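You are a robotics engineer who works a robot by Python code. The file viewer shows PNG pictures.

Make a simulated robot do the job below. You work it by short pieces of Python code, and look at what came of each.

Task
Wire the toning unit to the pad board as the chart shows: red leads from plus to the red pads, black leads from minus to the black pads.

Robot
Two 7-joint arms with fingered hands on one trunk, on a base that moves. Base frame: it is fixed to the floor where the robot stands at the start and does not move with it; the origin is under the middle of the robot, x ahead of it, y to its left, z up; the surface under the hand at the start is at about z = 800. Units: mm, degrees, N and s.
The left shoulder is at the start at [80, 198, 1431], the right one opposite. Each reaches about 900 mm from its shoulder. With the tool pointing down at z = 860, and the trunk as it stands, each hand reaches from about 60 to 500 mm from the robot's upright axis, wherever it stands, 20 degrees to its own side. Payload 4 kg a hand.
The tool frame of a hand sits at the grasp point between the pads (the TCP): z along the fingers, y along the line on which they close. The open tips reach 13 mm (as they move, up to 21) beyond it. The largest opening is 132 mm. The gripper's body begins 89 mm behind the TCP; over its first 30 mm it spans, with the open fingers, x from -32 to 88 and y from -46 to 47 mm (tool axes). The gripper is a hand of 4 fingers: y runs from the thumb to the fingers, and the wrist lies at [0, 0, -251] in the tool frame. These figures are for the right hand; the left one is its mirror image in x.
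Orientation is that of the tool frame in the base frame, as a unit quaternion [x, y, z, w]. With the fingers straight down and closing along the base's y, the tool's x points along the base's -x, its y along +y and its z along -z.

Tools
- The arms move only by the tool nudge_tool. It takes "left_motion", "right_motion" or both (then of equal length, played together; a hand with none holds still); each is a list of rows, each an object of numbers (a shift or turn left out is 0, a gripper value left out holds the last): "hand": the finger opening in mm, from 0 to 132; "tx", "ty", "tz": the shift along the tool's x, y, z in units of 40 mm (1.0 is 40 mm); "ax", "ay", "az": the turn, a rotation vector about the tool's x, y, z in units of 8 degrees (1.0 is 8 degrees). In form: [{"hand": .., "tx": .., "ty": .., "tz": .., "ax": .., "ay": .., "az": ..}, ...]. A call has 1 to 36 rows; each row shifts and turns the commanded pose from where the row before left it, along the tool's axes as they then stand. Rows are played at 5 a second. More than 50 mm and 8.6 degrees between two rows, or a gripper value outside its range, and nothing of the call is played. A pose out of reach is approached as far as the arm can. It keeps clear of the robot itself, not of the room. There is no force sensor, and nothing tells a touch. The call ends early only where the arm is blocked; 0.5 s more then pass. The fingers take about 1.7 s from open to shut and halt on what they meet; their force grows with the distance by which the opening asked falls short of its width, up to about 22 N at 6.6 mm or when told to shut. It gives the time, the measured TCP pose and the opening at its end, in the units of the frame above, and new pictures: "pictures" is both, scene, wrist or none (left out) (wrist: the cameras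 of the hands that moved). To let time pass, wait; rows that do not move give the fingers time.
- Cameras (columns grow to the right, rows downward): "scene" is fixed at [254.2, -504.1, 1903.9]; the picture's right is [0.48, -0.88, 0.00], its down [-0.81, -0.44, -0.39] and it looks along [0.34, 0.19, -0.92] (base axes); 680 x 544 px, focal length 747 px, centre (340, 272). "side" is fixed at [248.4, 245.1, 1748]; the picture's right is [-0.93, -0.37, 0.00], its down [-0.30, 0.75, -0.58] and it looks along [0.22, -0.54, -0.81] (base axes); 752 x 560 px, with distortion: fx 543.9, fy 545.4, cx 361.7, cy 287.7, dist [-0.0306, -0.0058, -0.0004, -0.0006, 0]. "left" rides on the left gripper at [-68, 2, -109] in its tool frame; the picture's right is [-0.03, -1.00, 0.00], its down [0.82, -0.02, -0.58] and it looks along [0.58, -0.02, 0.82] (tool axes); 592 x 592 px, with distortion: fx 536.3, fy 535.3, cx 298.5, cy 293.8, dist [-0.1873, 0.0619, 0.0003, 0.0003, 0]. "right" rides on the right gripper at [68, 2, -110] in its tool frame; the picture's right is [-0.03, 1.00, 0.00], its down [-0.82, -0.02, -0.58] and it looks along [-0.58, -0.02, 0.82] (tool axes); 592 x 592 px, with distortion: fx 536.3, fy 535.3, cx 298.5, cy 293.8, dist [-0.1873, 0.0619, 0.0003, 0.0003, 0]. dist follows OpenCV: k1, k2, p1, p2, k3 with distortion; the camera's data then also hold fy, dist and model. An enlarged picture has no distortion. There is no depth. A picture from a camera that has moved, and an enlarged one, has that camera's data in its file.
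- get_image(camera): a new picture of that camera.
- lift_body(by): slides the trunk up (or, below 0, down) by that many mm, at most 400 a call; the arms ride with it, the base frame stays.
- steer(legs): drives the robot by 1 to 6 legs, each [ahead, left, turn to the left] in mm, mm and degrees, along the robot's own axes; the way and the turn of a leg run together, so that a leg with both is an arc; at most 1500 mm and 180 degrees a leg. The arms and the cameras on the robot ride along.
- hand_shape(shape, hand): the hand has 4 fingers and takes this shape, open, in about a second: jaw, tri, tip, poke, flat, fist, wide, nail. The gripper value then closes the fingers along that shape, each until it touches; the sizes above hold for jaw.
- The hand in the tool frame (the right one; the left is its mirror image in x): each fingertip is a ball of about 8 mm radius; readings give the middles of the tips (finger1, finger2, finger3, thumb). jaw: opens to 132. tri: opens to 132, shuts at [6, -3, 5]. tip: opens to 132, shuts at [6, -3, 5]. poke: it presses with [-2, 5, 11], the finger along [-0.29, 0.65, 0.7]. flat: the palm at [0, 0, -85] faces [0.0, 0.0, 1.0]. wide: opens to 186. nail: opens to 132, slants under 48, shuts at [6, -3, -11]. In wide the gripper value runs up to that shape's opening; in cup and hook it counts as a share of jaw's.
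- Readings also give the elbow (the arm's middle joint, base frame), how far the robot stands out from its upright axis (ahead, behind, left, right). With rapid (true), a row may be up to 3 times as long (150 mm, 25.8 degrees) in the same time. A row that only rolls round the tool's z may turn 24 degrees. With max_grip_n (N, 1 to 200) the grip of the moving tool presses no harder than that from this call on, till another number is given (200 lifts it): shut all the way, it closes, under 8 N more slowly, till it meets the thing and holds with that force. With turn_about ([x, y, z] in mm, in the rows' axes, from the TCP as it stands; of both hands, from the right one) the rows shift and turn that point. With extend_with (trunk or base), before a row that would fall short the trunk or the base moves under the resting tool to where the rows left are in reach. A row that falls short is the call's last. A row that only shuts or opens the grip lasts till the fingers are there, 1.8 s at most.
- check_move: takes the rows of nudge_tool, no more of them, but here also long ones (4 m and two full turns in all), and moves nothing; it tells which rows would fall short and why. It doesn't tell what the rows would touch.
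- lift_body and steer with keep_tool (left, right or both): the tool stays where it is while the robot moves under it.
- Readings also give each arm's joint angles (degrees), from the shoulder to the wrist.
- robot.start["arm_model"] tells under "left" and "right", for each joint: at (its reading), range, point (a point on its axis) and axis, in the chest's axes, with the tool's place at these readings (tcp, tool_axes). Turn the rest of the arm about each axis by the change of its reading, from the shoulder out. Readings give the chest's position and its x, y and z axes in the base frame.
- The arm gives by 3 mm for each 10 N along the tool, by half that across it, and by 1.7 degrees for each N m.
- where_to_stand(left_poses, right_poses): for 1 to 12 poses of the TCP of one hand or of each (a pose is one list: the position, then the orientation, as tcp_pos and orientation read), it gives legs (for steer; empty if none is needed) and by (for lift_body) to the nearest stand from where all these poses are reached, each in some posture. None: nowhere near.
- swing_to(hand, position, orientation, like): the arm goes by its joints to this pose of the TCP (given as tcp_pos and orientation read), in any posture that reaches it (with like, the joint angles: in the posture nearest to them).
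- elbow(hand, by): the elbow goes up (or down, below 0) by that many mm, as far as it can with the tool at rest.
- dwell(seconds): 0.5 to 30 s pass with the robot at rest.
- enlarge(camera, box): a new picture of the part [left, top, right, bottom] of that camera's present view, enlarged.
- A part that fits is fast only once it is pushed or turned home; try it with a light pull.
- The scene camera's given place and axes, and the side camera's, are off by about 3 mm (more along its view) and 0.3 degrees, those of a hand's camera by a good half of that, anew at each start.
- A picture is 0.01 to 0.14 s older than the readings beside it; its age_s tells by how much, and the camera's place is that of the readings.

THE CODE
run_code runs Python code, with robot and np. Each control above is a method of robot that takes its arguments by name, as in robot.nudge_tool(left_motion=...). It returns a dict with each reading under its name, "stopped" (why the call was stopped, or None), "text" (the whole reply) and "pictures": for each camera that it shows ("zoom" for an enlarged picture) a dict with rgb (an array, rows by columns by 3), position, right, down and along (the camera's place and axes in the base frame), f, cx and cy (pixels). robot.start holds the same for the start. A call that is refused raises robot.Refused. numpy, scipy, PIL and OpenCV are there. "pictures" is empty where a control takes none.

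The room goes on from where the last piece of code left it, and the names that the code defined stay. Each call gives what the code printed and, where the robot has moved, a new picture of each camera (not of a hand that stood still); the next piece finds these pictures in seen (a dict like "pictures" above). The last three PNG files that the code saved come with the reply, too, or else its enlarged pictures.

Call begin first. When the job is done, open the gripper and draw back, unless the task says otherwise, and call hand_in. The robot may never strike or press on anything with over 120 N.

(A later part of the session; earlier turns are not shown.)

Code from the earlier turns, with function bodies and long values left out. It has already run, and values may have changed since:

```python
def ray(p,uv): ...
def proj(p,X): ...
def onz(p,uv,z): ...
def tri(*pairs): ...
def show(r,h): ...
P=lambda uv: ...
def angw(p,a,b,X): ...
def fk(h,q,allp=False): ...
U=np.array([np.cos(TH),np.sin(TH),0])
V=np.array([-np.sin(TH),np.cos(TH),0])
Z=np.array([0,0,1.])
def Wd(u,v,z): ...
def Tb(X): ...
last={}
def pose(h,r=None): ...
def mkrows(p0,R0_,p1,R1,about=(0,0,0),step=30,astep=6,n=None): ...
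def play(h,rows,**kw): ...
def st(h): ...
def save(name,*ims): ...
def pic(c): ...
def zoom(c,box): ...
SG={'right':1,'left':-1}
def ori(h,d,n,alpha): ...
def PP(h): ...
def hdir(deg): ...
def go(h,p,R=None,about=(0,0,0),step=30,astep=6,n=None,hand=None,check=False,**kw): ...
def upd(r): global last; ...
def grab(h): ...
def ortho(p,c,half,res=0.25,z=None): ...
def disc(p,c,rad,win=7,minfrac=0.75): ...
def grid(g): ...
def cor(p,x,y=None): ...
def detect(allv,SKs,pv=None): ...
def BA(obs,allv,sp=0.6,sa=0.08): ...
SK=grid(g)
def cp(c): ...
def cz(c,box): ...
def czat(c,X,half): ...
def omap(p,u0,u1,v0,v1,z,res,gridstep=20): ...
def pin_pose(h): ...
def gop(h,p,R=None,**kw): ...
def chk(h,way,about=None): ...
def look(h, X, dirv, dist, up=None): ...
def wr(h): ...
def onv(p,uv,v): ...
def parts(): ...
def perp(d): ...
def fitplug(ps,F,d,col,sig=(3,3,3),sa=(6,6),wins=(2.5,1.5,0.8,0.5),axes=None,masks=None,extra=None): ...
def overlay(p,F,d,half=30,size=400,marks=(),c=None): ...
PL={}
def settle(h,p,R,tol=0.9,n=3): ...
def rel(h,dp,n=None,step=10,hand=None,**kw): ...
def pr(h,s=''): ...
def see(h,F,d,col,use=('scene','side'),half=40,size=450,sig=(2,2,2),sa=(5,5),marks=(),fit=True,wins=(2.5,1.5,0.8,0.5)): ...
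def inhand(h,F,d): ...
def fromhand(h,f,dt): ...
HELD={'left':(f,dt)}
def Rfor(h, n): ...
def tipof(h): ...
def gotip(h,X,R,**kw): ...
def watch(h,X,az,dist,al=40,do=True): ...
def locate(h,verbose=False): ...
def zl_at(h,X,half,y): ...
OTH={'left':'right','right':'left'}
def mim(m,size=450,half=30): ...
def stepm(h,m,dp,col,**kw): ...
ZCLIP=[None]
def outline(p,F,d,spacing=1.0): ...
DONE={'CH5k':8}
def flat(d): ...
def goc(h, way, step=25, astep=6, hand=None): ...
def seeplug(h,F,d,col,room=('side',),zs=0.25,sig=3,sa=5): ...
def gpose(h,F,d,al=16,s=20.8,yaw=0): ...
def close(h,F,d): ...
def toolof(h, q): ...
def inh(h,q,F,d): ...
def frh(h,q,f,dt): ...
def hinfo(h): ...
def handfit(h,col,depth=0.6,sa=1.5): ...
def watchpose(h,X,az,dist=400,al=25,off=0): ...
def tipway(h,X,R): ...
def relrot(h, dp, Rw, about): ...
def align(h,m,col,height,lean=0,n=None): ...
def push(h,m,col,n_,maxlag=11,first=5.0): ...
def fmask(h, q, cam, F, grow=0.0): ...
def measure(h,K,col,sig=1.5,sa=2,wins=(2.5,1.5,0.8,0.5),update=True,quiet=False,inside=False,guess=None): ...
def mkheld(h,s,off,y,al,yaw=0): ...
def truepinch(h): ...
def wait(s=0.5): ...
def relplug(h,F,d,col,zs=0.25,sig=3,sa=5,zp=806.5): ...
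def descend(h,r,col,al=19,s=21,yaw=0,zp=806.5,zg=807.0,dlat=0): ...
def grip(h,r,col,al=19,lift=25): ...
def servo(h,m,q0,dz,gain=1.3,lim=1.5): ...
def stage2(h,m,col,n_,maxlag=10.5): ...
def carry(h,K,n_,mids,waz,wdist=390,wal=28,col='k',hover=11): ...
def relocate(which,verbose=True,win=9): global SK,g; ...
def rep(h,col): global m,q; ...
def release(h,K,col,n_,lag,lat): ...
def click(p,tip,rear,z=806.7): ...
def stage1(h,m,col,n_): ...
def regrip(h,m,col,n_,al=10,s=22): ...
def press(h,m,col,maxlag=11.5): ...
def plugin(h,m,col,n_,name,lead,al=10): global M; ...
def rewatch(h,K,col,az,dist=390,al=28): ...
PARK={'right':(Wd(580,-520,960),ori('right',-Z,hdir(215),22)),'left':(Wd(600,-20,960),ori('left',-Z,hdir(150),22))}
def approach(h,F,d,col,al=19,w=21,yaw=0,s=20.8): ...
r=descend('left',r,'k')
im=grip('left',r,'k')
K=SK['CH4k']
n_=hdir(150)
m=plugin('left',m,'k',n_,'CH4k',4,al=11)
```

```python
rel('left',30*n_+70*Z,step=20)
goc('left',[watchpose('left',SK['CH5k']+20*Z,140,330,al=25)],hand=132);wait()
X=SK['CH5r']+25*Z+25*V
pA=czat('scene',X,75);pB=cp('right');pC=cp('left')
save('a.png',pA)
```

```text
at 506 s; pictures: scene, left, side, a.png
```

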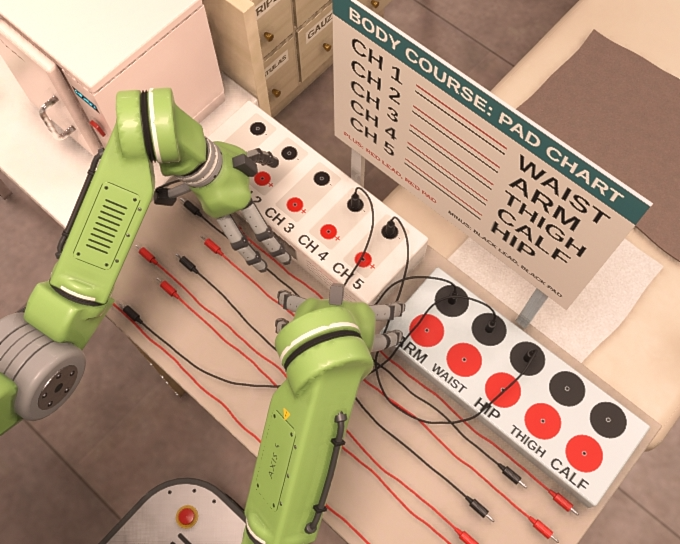

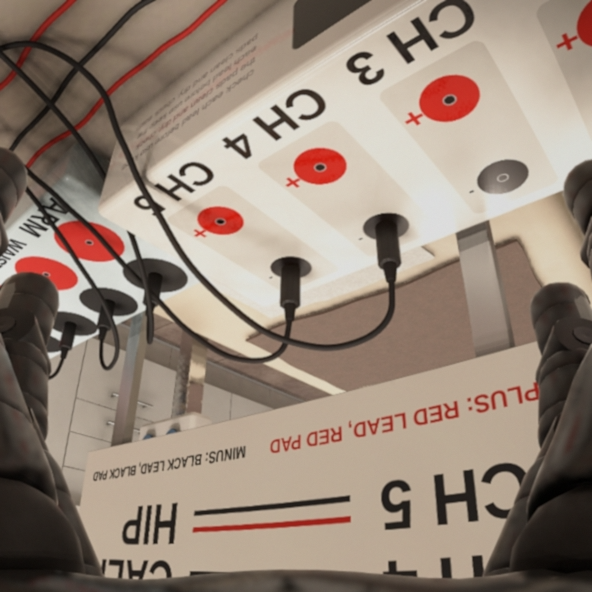

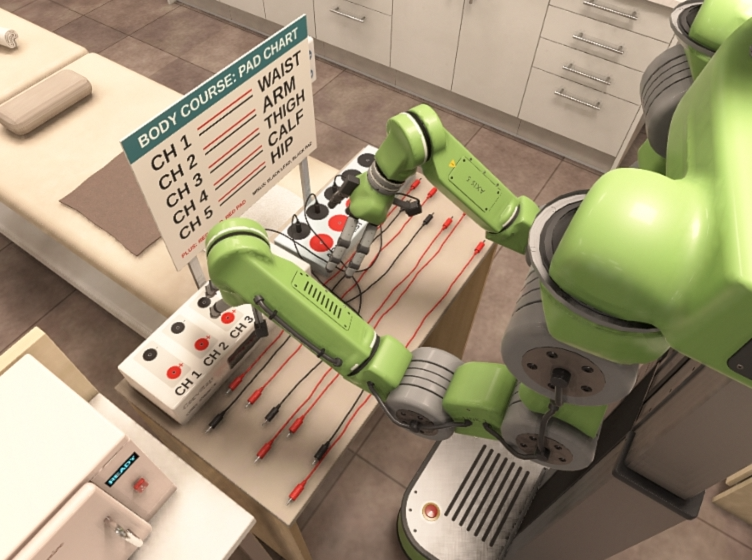

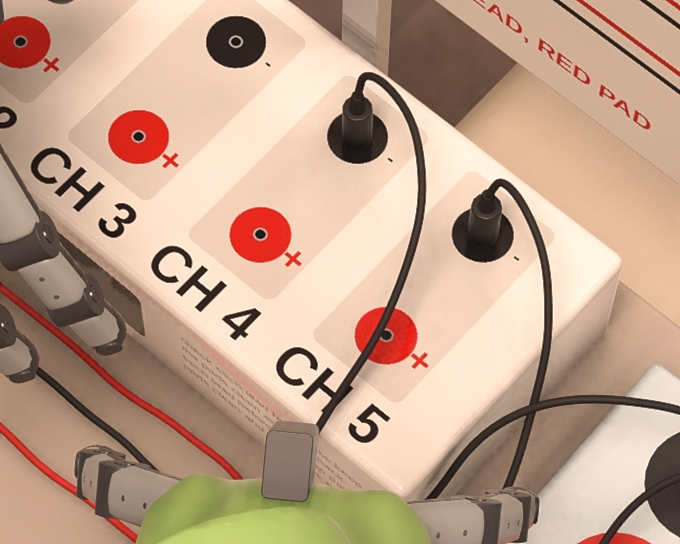

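```python
def curve3d(pa,A,pb,B):
    B=np.array(B,float);t=np.linspace(0,len(B)-1,len(B)*15);Bd=np.stack([np.interp(t,np.arange(len(B)),B[:,i]) for i in range(2)],1)
    out=[]
    for a in A:
        c=[tri((pa,a),(pb,b)) for b in Bd];k=int(np.argmin([e[0] for X,e in c]));out.append(np.r_[Tb(c[k][0]),c[k][1][0]])
    return np.array(out)
A=[(368,76),(395,90),(414,130),(422,190),(415,245),(398,295),(372,345),(345,388),(322,420)]
B=[(391,285),(390,312),(372,338),(335,347),(290,341),(245,318),(205,283),(172,242),(147,197),(125,145),(105,92)]
c=curve3d(pA,A,pC,B);print(c-np.r_[Tb(SK['CH5k']),0]);print(Tb(SK['CH5r'])-Tb(SK['CH5k']))
A=[(500,184),(525,205),(543,250),(549,310),(543,380),(528,440)]
B=[(290,322),(285,345),(262,359),(225,355),(190,333),(150,297),(110,255),(60,200)]
print(curve3d(pA,A,pC,B)-np.r_[Tb(SK['CH5k']),0])
```

```text
[[   2.    66.7   53.4    0.3]
 [  14.4   62.    30.7    0.1]
 [  -9.7   32.5   66.5    0.2]
 [ -26.1   14.1   61.1    0.1]
 [ -42.8    2.9   52.8    0.3]
 [ -60.5   -3.6   41.9    0.3]
 [ -79.2   -6.6   30.     0.2]
 [ -96.3   -7.4   17.1    0.4]
 [-109.7   -6.7    5.6    0.1]]
[-62.1   0.1   0. ]
[[  1.4  -4.4  50.1   0. ]
 [ -3.  -20.4  58.3   0.2]
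 [-12.2 -37.6  54.9   0.2]
 [-25.8 -53.2  43.6   0.2]
 [-44.5 -67.2  26.8   0.2]
 [-63.  -76.2  11.8   0.2]]
at 506 s; pictures: none, as the robot has not moved
```

```python
K=SK['CH5k'];n_=hdir(180);R3=ori('left',-Z,n_,11)
goc('right',[watchpose('right',K+15*Z,228,420,al=26)])
goc('left',[(K-48*U+100*Z,R3)],hand=28);wait()
goc('left',[(K-48*U+26*Z,R3)],step=10);wait();a=pic('left')
e=K-48*U+25*Z-truepinch('left');print(Tb(e))
rel('left',e+48*U,step=6);wait()
m=measure('left',K,'k',inside=True,guess=(K+0.7*Z,-Z));save('a.png',a['rgb'][::2,::2],mim(m,400,30))
```

```text
[-2.3  0.  -0.5]
  tip [ -0.7   0.  -13.5] tilt [-4.4  0.2] [(66, 100), (14, 103)] discs 2 11 | byhand [  0.6   1.2 -10. ] s 22.0 off 0.0 y 0.0 alpha 11.0 yaw 0.0
at 516 s; pictures: scene, right, left, side, a.png
```

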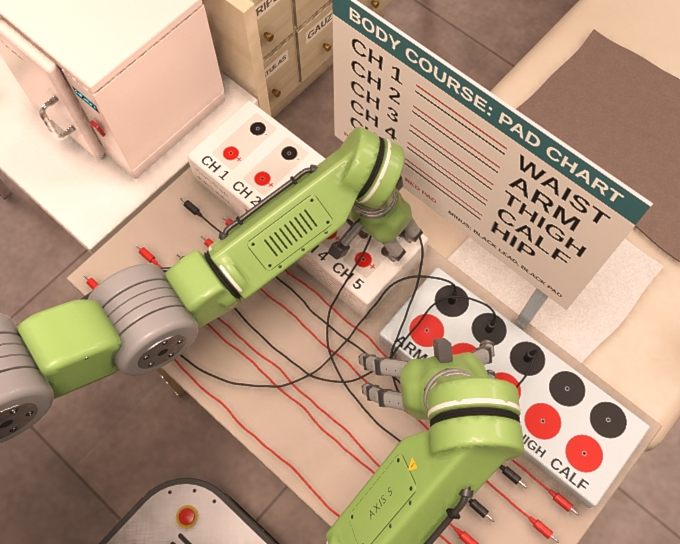

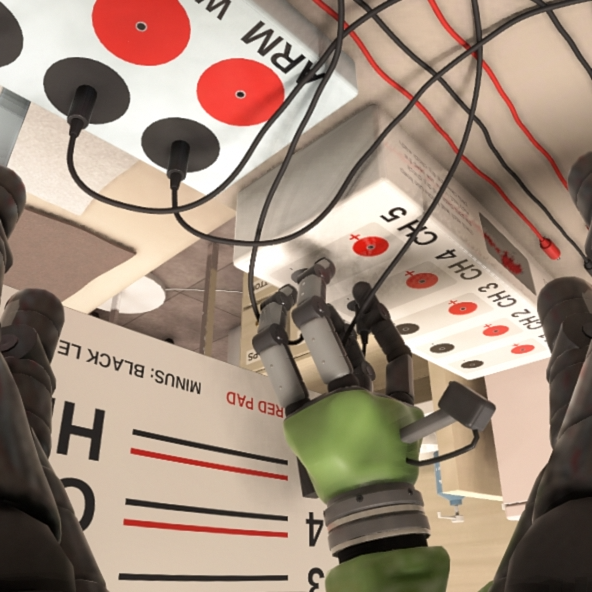

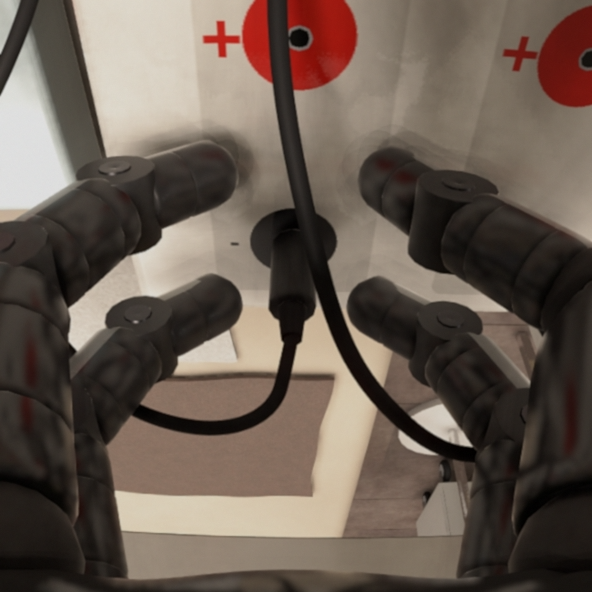

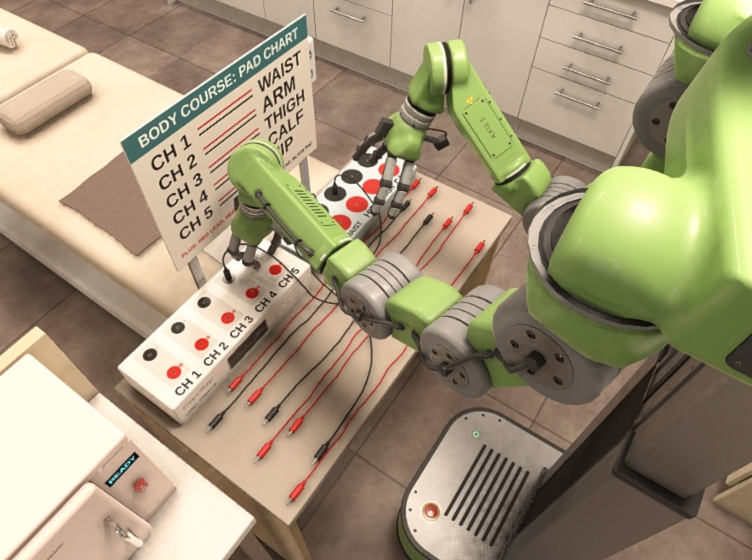

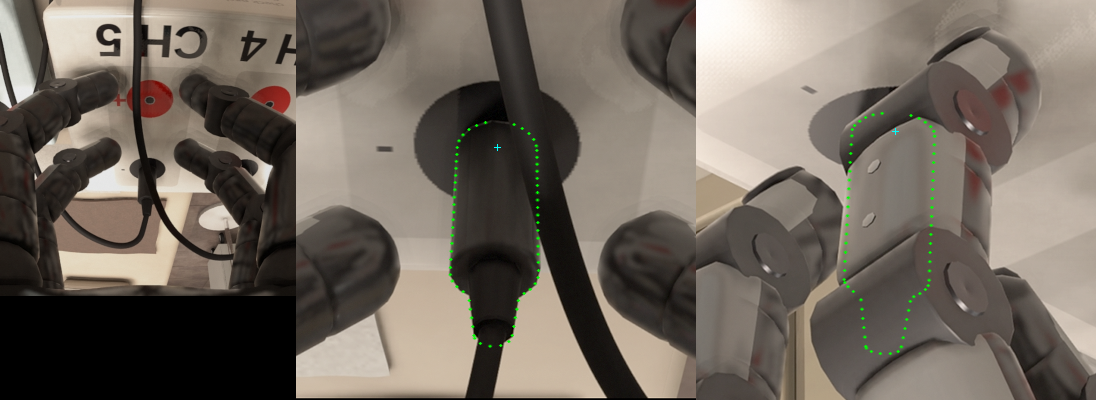

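```python
rel('left',K+22.5*Z-truepinch('left'),n=1);wait();print(Tb(truepinch('left')-K))
play('left',[{'hand':15}]);play('left',[{'hand':5},{},{}]);q0=truepinch('left');cmd=0
for dp in (-4*Z,-3*Z+0.4*n_,-2.5*Z+0.4*n_,0.7*V,-1.4*V,0.7*V+0.7*n_,-1.4*n_-1*Z):
    rel('left',dp,n=1);cmd-=dp[2];wait();q=truepinch('left');print(Tb(q-K),'lag %.1f'%(q[2]-q0[2]+cmd),end=';')
lag=q[2]-q0[2]+cmd
rel('left',(lag-0.7)*Z,n=2);play('left',[{'hand':28},{}]);rel('left',3*Z,n=1);rel('left',48*n_,step=6);wait()
m=measure('left',K,'k',inside=True,guess=(K+0.3*Z,-Z));im=mim(m,400,30)
rel('left',85*Z,step=10);wait()
m=measure('left',K,'k',inside=True,guess=(K+0.3*Z,-Z));save('a.png',im,mim(m,400,30));relocate('unit')
```

```text
[-0.5 -0.5 22.2]
[ 0.2 -0.  20.6] lag 1.6;[ 0.5 -0.5 19.2] lag 3.2;[ 0.3 -0.8 18.7] lag 5.2;[ 0.3 -0.4 18.9] lag 5.4;[ 0.4 -0.8 18.5] lag 4.9;[-0.1 -0.6 18.4] lag 4.8;[-0.1 -0.9 18.2] lag 5.6;  tip [ -0.    0.2 -12.7] tilt [-0.2  1.4] [(84, 104), (41, 102)] discs 2 6 | byhand [-47.9  -2.3 -15.5] s 22.0 off 0.0 y 0.0 alpha 11.0 yaw 0.0
  tip [  0.    0.2 -12.7] tilt [-0.1  1.3] [(65, 95), (91, 101)] discs 3 14 | byhand [-47.5  -0.4  67.8] s 22.0 off 0.0 y 0.0 alpha 11.0 yaw 0.0
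  unit moved [0.01, -0.01, -0.0] n 19 rms 0.02
at 536 s; pictures: scene, left, side, a.png
```

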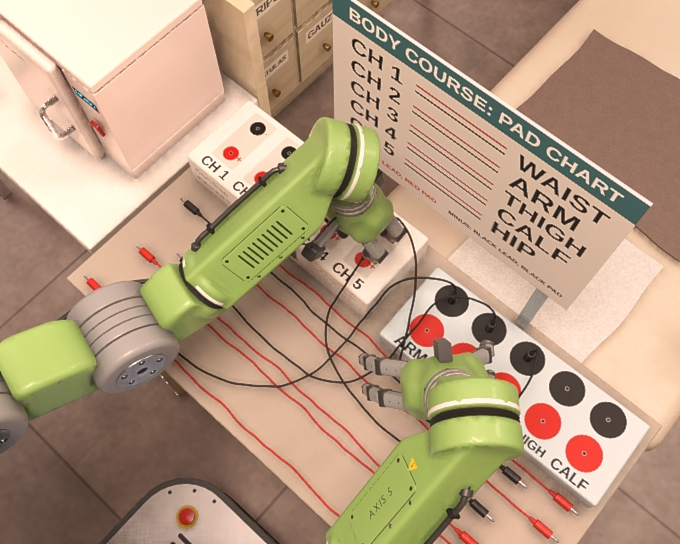

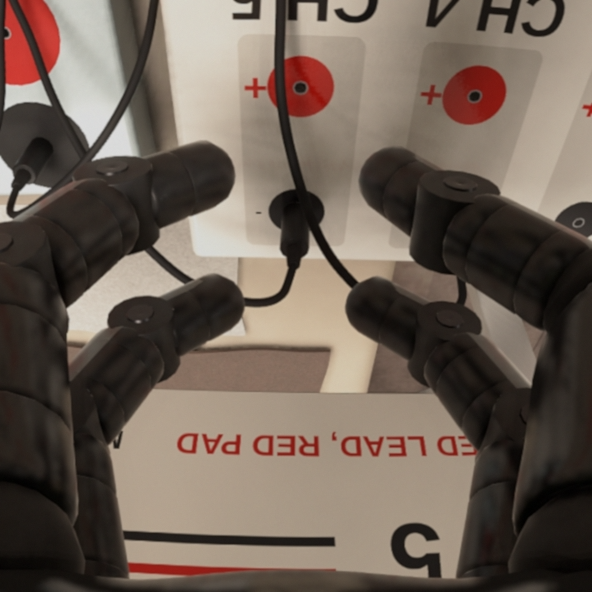

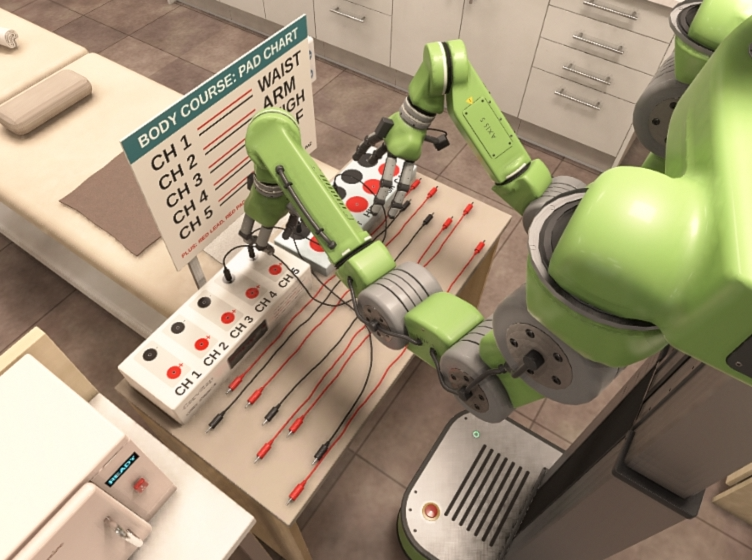

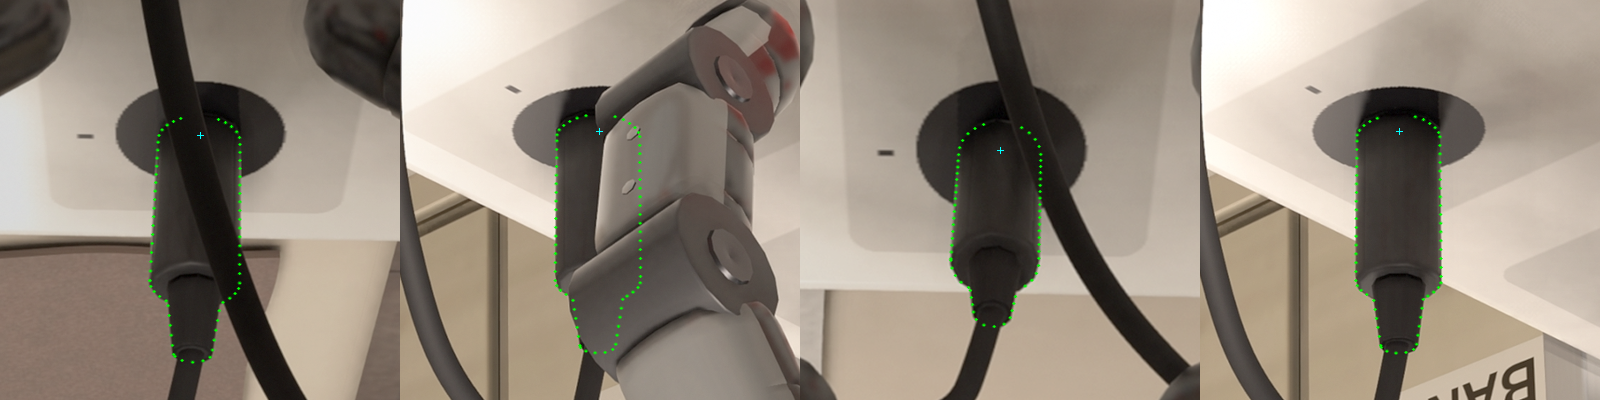

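```python
goc('left',[(K-48*U+26*Z,R3)],step=10);wait()
e=K-48*U+25*Z-truepinch('left');rel('left',e+48*U,step=6);wait()
rel('left',K+22.5*Z-0.3*V-truepinch('left'),n=1);wait();print(Tb(truepinch('left')-K))
play('left',[{'hand':15}]);play('left',[{'hand':0},{},{}]);q0=truepinch('left');cmd=0;lat=np.zeros(3)
def wfit(h,K,col,F):
    ZCLIP[0]=K[2];y,u=locate(h);pw=zl_at(h,F+8*Z,115,y)
    def extra(F1,d1):
        X=F1+d1*((K[2]-3-F1[2])/d1[2]);return (X-K)[:2]/0.08
    F2,d2,info=fitplug([pw],F,-Z,col,sig=(1,1,1),sa=(0.8,2),wins=(1.5,0.8,0.5),extra=extra);return F2,d2,pw
for dz in (4,3,2,2,1.5,1.5):
    F2,d2,pw=wfit('left',K,'k',K+0.5*Z);dl=V*(d2@V)*18*(abs(d2@V)>0.017)+0.08*dz*n_
    if np.linalg.norm(lat+dl)>2.5:dl*=0
    rel('left',dl-dz*Z,n=1);cmd+=dz;lat+=dl;wait();q=truepinch('left');lag=q[2]-q0[2]+cmd
    print('before: gap %.1f'%(F2[2]-K[2]),np.degrees(Tb(d2)[:2]),'after',Tb(q-K),'lag %.1f'%lag,last['left_fingertips'][1:3])
    if lag>10:break
rel('left',(lag-0.7)*Z-lat*.5,n=2);play('left',[{'hand':28},{}]);rel('left',3*Z,n=1);rel('left',48*n_,step=6);rel('left',85*Z,step=10);wait()
m=measure('left',K,'k',inside=True,guess=(K+0.3*Z,-Z));save('a.png',mim(m,400,30));relocate('unit')
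```

```text
[-0.1 -0.9 22.1]
before: gap 0.1 [-1.3  0.3] after [-0.4 -0.7 21.9] lag 4.9 [[18.1, 10.4, 5.1], [18.1, -11.1, 5.0]]
before: gap 0.9 [-1.8  0.2] after [ 0.7 -0.7 19.9] lag 6.0 [[17.8, 10.9, 4.5], [18.1, -11.1, 5.0]]
before: gap 0.2 [-1.9  0.1] after [ 0.6 -0.6 19.6] lag 7.7 [[17.8, 10.9, 4.5], [18.1, -11.1, 5.0]]
before: gap -0.2 [-2.2 -0.1] after [ 0.7 -0.4 19. ] lag 9.0 [[17.8, 10.9, 4.5], [17.5, -12.2, 3.6]]
before: gap -0.4 [-2.  -0.4] after [ 0.9 -0.5 18.7] lag 10.3 [[17.8, 10.9, 4.5], [17.5, -12.2, 3.6]]
  tip [  0.   -0.  -13.3] tilt [0.2 0.1] [(67, 95), (91, 101)] discs 3 14 | byhand [-49.9   0.3  73.2] s 22.0 off 0.0 y 0.0 alpha 11.0 yaw 0.0
  unit moved [0.0, 0.0, 0.0] n 19 rms 0.02
at 563 s; pictures: scene, left, side, a.png
```

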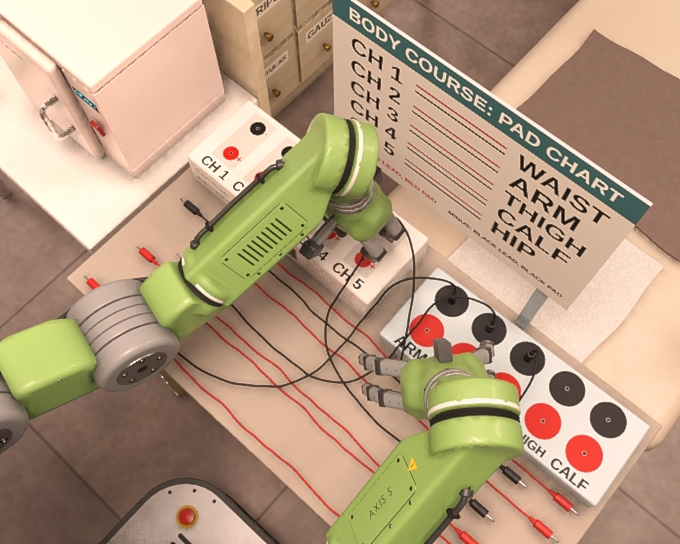

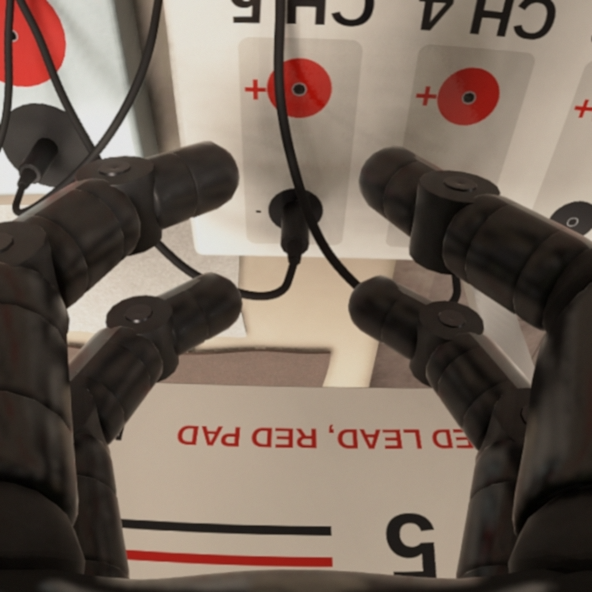

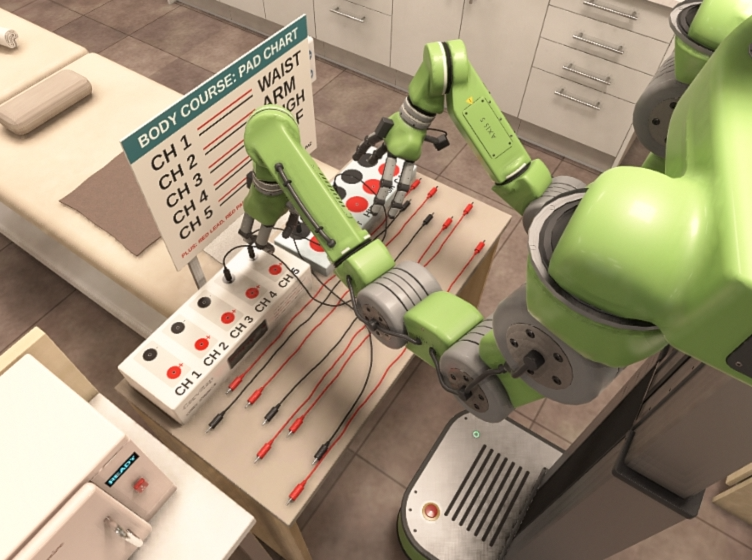

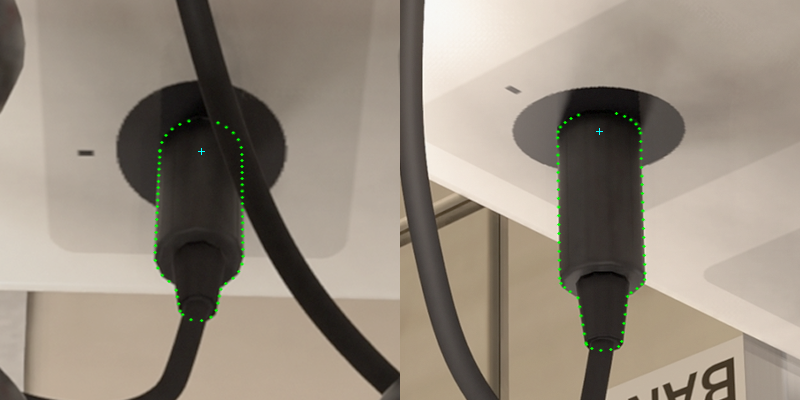

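```python
DONE['CH5k']=(8,-13.3)
def regrip(h,m,col,n_,al=10,s=22):
    K=m['K'];play(h,[{'hand':22},{}]);gap=m['F'][2]-K[2];T=K+(gap+s)*Z;R3=ori(h,-Z,n_,al)
    relrot(h,T-truepinch(h),R3@pose(h)[1].T,PP(h));wait()
    for i in range(2):
        e=T-truepinch(h)
        if np.linalg.norm(e)>3.5: raise RuntimeError('regrip off %s'%e)
        if np.linalg.norm(e)>0.7: rel(h,e,n=1);wait()
        else: break
    play(h,[{'hand':15}]);play(h,[{'hand':0},{},{}])
    HELD[h]=mkheld(h,s,0,0,al)
    return measure(h,K,col,inside=True,guess=(m['F'],-Z),wins=(1.5,0.8,0.5))
def carry(h,K,n_,mids,waz,wdist=390,wal=28,col='k',hover=11,pre=None):
    o=OTH[h];q,Rg=pin_pose(h)
    way=[(q+45*Z-25*flat(Rg@HELD[h][1]),Rg)]+mids+[tipway(h,K+(55*Z+45*n_ if pre is None else pre),Rfor(h,n_))]
    goc(h,way,step=20,astep=5)
    w=watchpose(o,K+15*Z,waz,wdist,al=wal);goc(o,[w],hand=132)
    if hover is None: return
    goc(h,[tipway(h,K+25*Z+8*n_,Rfor(h,n_)),tipway(h,K+hover*Z,Rfor(h,n_))],step=10);wait()
    return measure(h,K,col,sig=2,wins=(3.5,2.5,1.5,0.8,0.5))
def grip(h,r,col,al=19,lift=25,yaw=0):
    play(h,[{'hand':15}]);play(h,[{'hand':4},{},{}])
    rel(h,lift*Z,step=6)
    HELD[h]=mkheld(h,(r['F']-r['q'])@r['d']-0.5,-3.3,-0.5*SG[h],al+1,yaw)
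    F,d=fromhand(h,*HELD[h]);ZCLIP[0]=None;pw=czat(h,F-6*d,110);F,d=frh(h,pw,*HELD[h])
    A=np.stack([pw['right'],pw['down'],pw['along']],1)
    F2,d2,info=fitplug([pw],F,d,col,sig=(2,2,0.3),sa=(0.4,5),axes=A,wins=(3.5,2.5,1.5,0.8,0.5))
    HELD[h]=inh(h,pw,F2,d2);print('  held',hinfo(h),info,last[h+'_fingertips'][1:3])
    return overlay(pw,F2,d2,40,400)
goc('left',[(Wd(640,-100,985),ori('left',-Z,hdir(160),18))])
goc('right',[PARK['right']])
F,d=PL[2,'L'];G,Rg=gpose('left',F,d,al=22,yaw=-16,s=19)
goc('left',[(Wd(590,70,960),ori('left',-Z,hdir(120),22)),(G+110*Z-20*U,Rg),(G+60*Z-12*U,Rg)],hand=20);wait();wr('left')
r=relplug('left',F,d,'k');save('a.png',r['im'],czat('side',Wd(650,85,860),47),czat('scene',Wd(650,85,860),47))
```

```text
left J3 [ 134.2  -20.8 1175.5] J4 [ 246.8  -40.8 1047.3] wrist [542.1 -92.9 980.7] ax5 [-0.98, 0.17, 0.1] ax6 [-0.43, -0.06, 0.9]
  plug [620.1 144.6 806.7] az 90.3 s 18.3 lat -12.1 h 66.6 [(134, 144)]
at 573 s; pictures: scene, right, left, side, a.png
```

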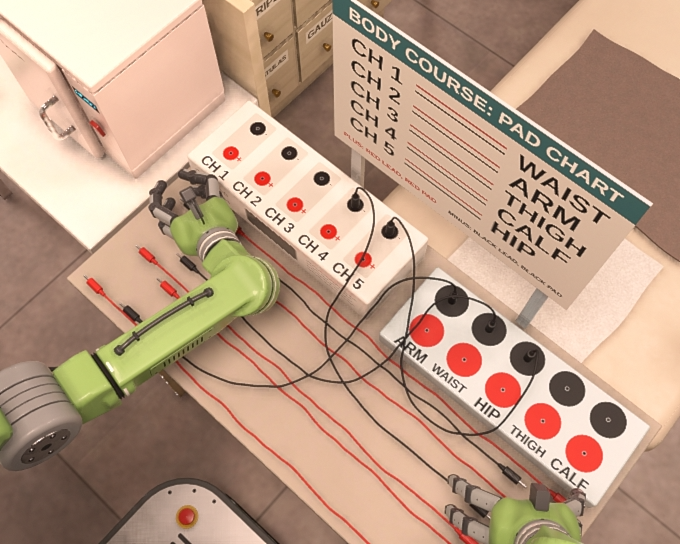

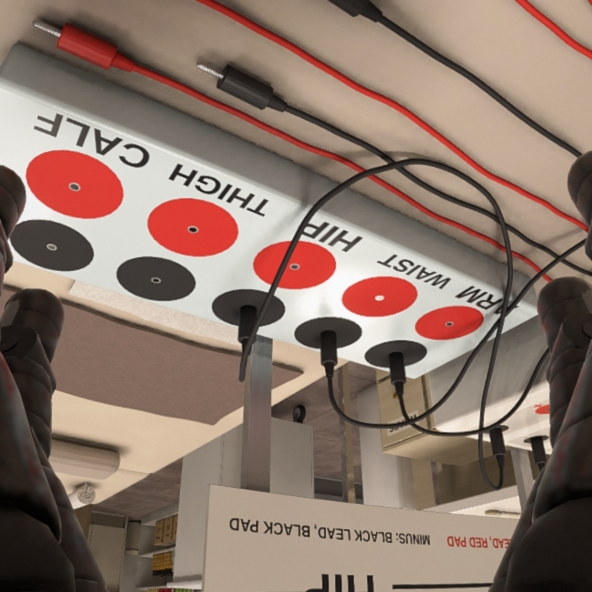

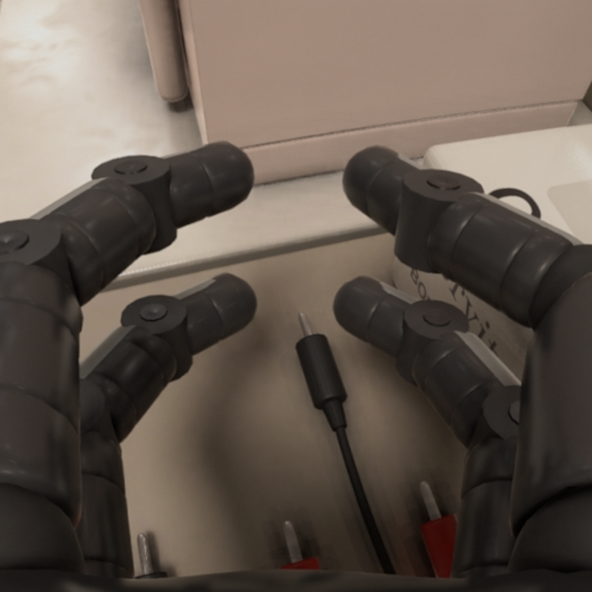

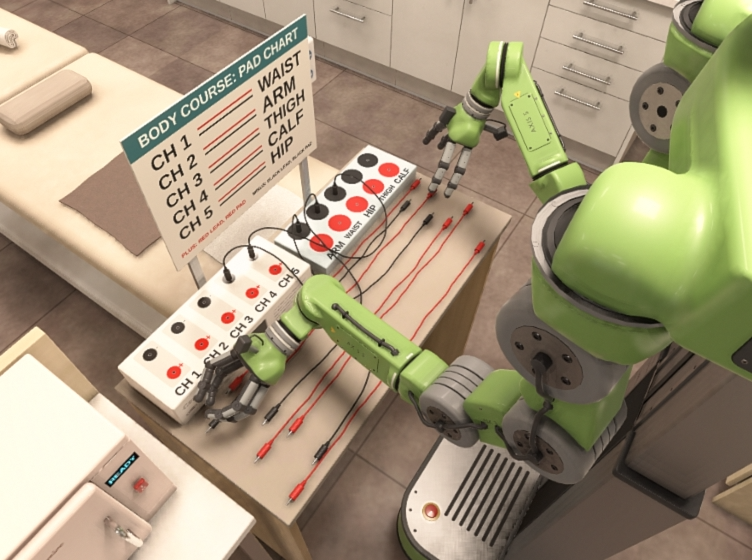

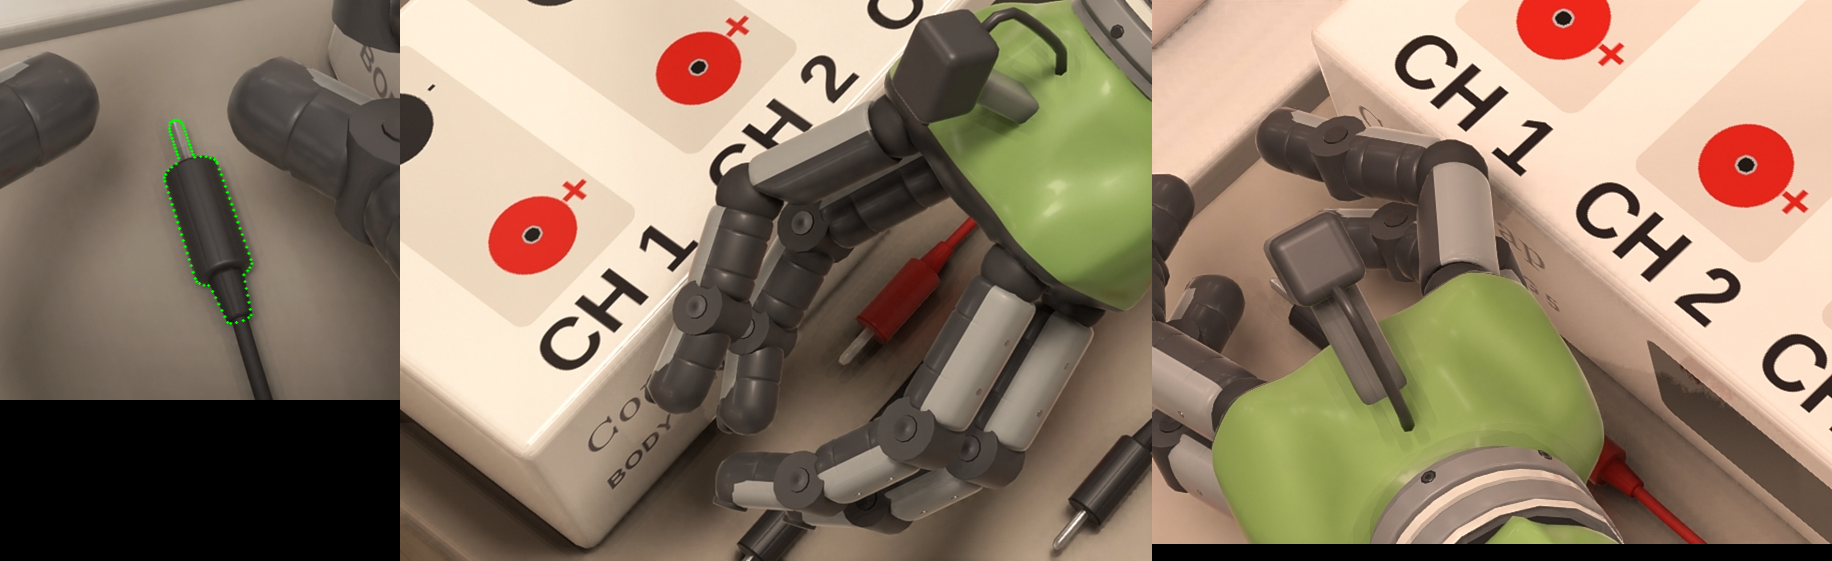

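```python
G,Rg=gpose('left',r['F'],r['d'],al=22,yaw=-20,s=18)
goc('left',[(G+32*Z-5*U,Rg)],step=10);wait();r=relplug('left',r['F'],r['d'],'k')
r=descend('left',r,'k',al=22,s=18.5,yaw=-20,dlat=1.2)
play('left',[{'hand':15}]);play('left',[{'hand':4},{},{}]);a=czat('left',r['F']-8*r['d'],130)
rel('left',4*Z,n=1);rel('left',-14*U,step=4);rel('left',20*Z,step=6);wait()
save('a.png',r['im'],a['rgb'][::2,::2],czat('left',r['F']-8*r['d']+24*Z-14*U,130)['rgb'][::2,::2]);print(last['left_fingertips']);relocate('unit')
```

```text
plug [619.2 144.  806.6] az 90.3 s 17.0 lat -4.2 h 38.1 [(123, 144)]
  plug [620.2 144.5 806.6] az 90.3 s 18.1 lat -2.2 h 16.8 [(134, 140)]
  plug [621.1 145.5 806.7] az 90.3 s 19.4 lat -1.1 h 7.7 [(121, 138)]
[[-18.4, 4.9, 2.4], [18.0, 12.2, 4.6], [17.1, -11.0, 4.7], [-18.1, -5.8, 2.5]]
  unit moved [-0.0, -0.0, -0.0] n 32 rms 0.02
at 585 s; pictures: scene, left, side, a.png
```

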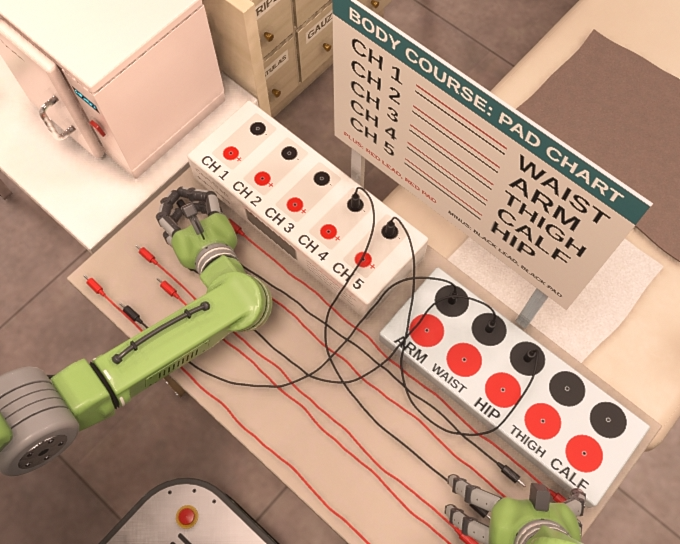

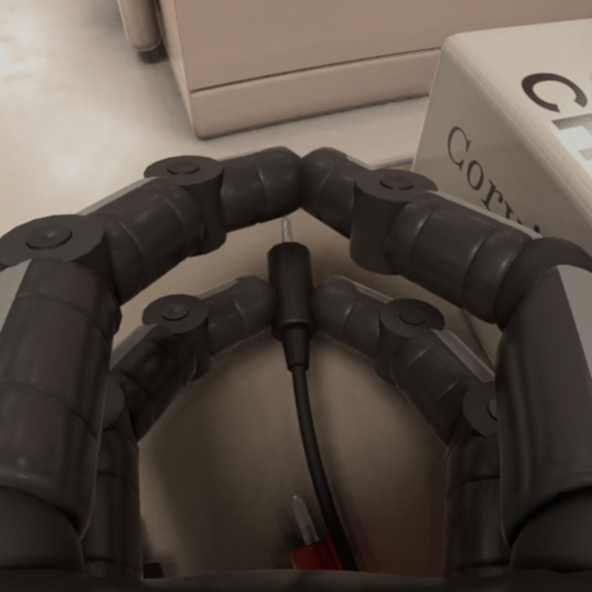

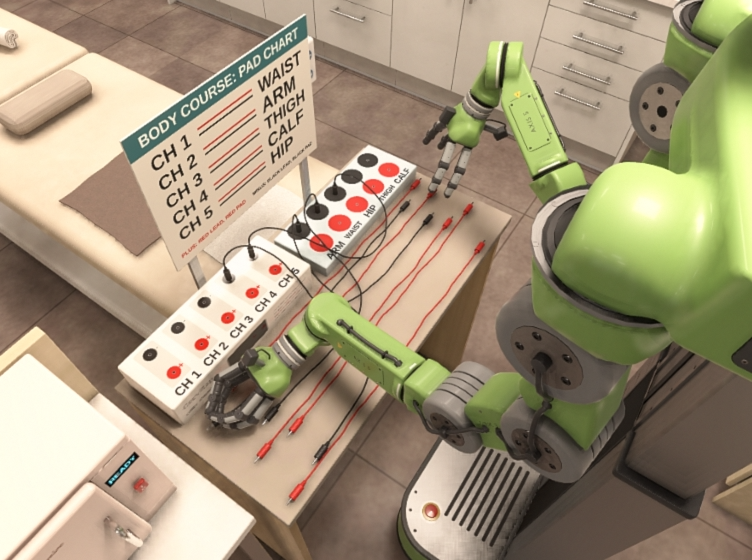

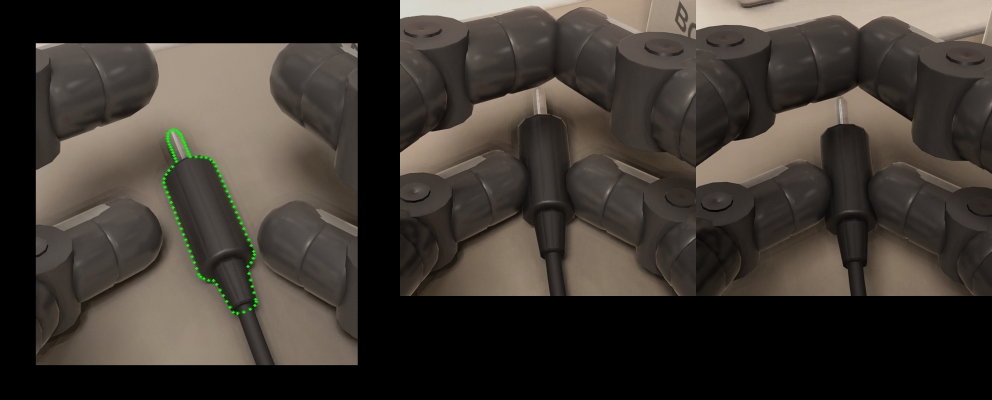

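```python
HELD['left']=mkheld('left',18.5,-3.3,2,23,4)
handfit('left','k',depth=0.3,sa=0.8)
K=SK['CH3k'];n_=hdir(150)
m=carry('left',K,n_,[(Wd(620,50,945),Rfor('left',hdir(115)))],213,wdist=400,wal=28)
save('a.png',mim(m,400,30))
```

```text
held s 19.2 off -3.1 y 2.7 alpha 24.5 yaw 5.0 [(109, 136)]
  tip [-0.4 -1.4 12.2] tilt [1.7 1.3] [(112, 137), (69, 143)] discs 2 10 | byhand [-0.4 -1.4 12.2] s 18.7 off -2.5 y 2.0 alpha 23.8 yaw 3.4
at 600 s; pictures: scene, right, left, side, a.png
```

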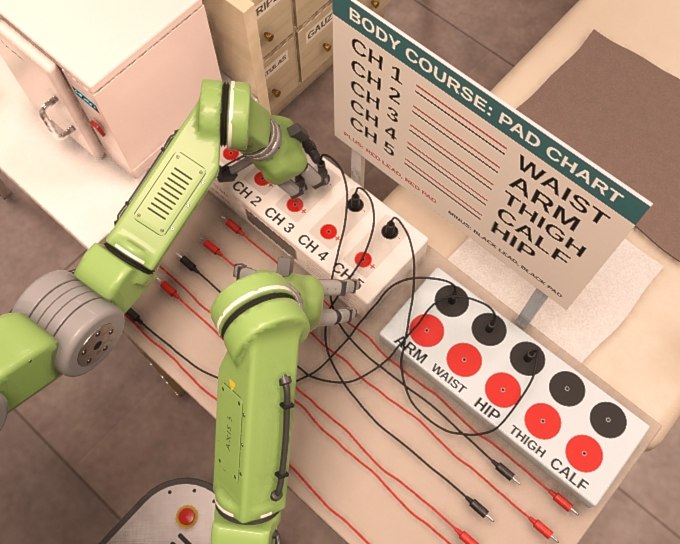

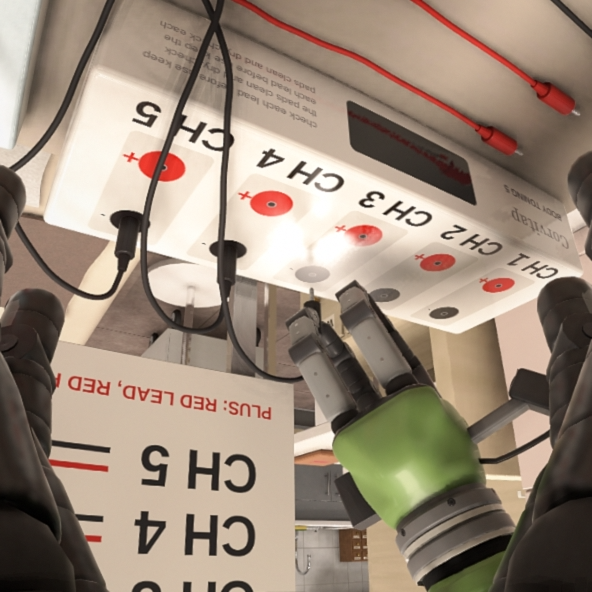

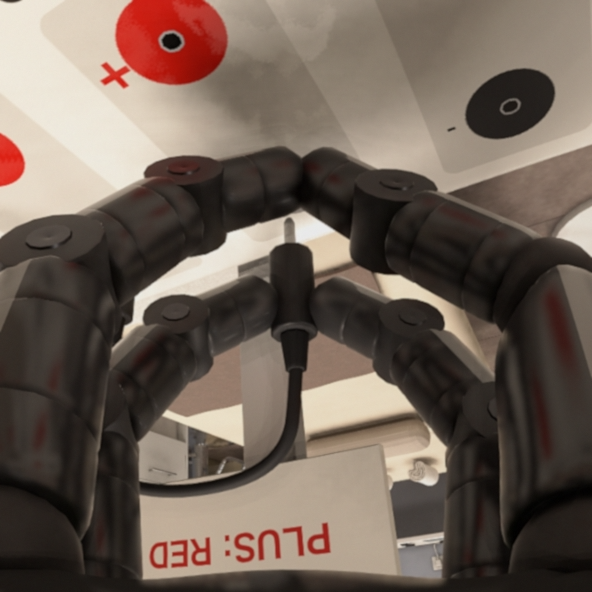

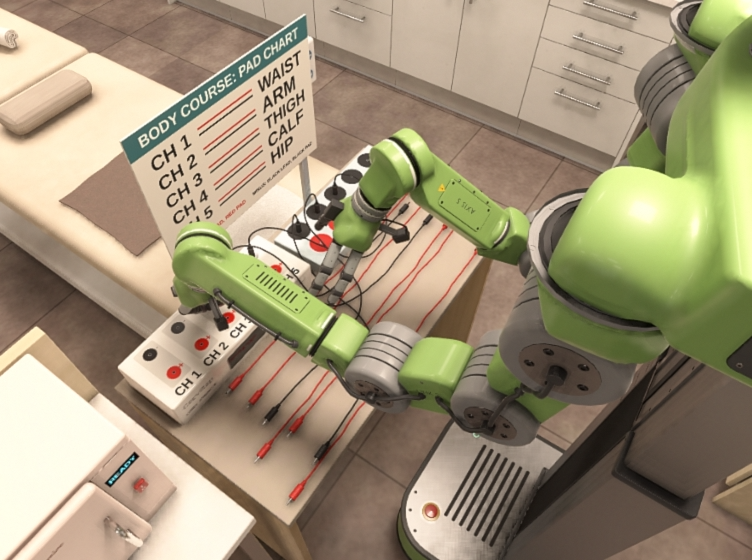

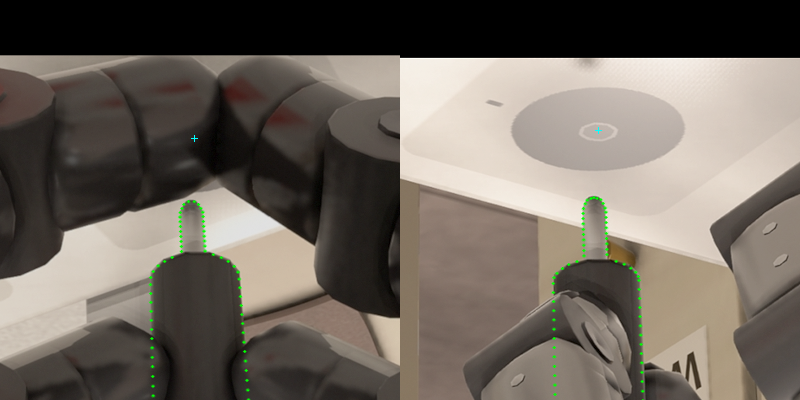

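```python
def press(h,m,col,maxlag=11.5):
    K=m['K'];q0=truepinch(h);d0=m['e'][2];cmd=0;lat=np.zeros(3);lag=0;q=q0;log=[]
    for i in range(14):
        tl=m['d']*[1,1,0];dl=tl*20*(np.linalg.norm(tl)>np.radians(1.1))
        if np.linalg.norm(dl)>0.9: dl*=0.9/np.linalg.norm(dl)
        if np.linalg.norm(lat+dl)>2.6: dl*=0
        dz=3 if lag<3.5 else 2 if lag<6 else 1.6
        rel(h,dl-dz*Z,n=1);cmd+=dz;lat=lat+dl;wait()
        qp=q;q=truepinch(h);lag=q[2]-q0[2]+cmd
        Fg=m['F']+Z*min(0,q[2]-qp[2]);Fg[2]=max(Fg[2],K[2]);Fg[:2]=K[:2]
        m=measure(h,K,col,inside=True,guess=(Fg,-Z),quiet=True,wins=(2,1.2,0.8,0.5))
        log.append('%.1f/%.1f/%.1f/%.1f'%(lag,d0+q[2]-q0[2],m['e'][2],np.degrees(np.linalg.norm(m['d'][:2]))))
        if np.linalg.norm((q-K)[:2])>4.5: print('  sideways');break
        if lag>maxlag-1 or (m['e'][2]<-12.9 and lag>9 and abs(q[2]-qp[2])<0.6): break
    print('  lag/hand/depth/tilt',' '.join(log));m['lag']=lag;m['lat']=lat
    return m
m=plugin('left',m,'k',n_,'CH3k',2,al=11)
```

```text
tip [1.2 0.3 1.3] tilt [-0.2  0.2] [(113, 137), (73, 143)] discs 2 10 | byhand [1.2 0.3 1.3] s 18.8 off -2.5 y 2.0 alpha 23.7 yaw 3.3
  tip [0.2 0.3 3.2] tilt [-0.2  0.2] [(105, 137), (72, 143)] discs 2 10 | byhand [0.2 0.3 3.2] s 18.8 off -2.5 y 2.0 alpha 23.8 yaw 3.3
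  s1 depth -2.2 lag 0.8 [-0.3 -0.4];  s1 depth -4.2 lag 1.8 [-1.1 -0.4];  s1 depth -7.3 lag 1.7 [-0.2 -0.4];  s1 depth -8.1 lag 2.9 [ 0.4 -0.6];
  tip [-0.1  0.1 -7.4] tilt [-0.7  1.3] [(77, 106), (38, 109)] discs 2 9 | byhand [ 0.5 -0.7 -8.1] s 18.8 off -2.5 y 2.0 alpha 23.8 yaw 3.3
  tip [-0.1  0.  -7.4] tilt [-0.3  0.5] [(76, 100), (69, 110)] discs 3 10 | byhand [-1.2  0.  -8.2] s 22.0 off 0.0 y 0.0 alpha 11.0 yaw 0.0
  lag/hand/depth/tilt 2.3/-8.1/-7.4/0.9 4.6/-8.8/-7.8/0.4 5.5/-9.9/-8.7/2.6 6.8/-10.5/-9.2/1.5 8.0/-11.0/-9.5/0.0 6.5/-14.1/-12.6/0.4 7.1/-15.0/-13.5/0.7 8.4/-15.4/-13.5/0.7 9.7/-15.7/-13.5/0.9
  tip [ -0.1   0.1 -13.6] tilt [-0.7  0.3] [(89, 100), (53, 102)] discs 3 9 | byhand [-20.7   9.5  -2.2] s 22.0 off 0.0 y 0.0 alpha 11.0 yaw 0.0
  unit moved [-0.01, 0.04, 0.01] n 20 rms 0.02
at 629 s; pictures: scene, left, side, a.png
```

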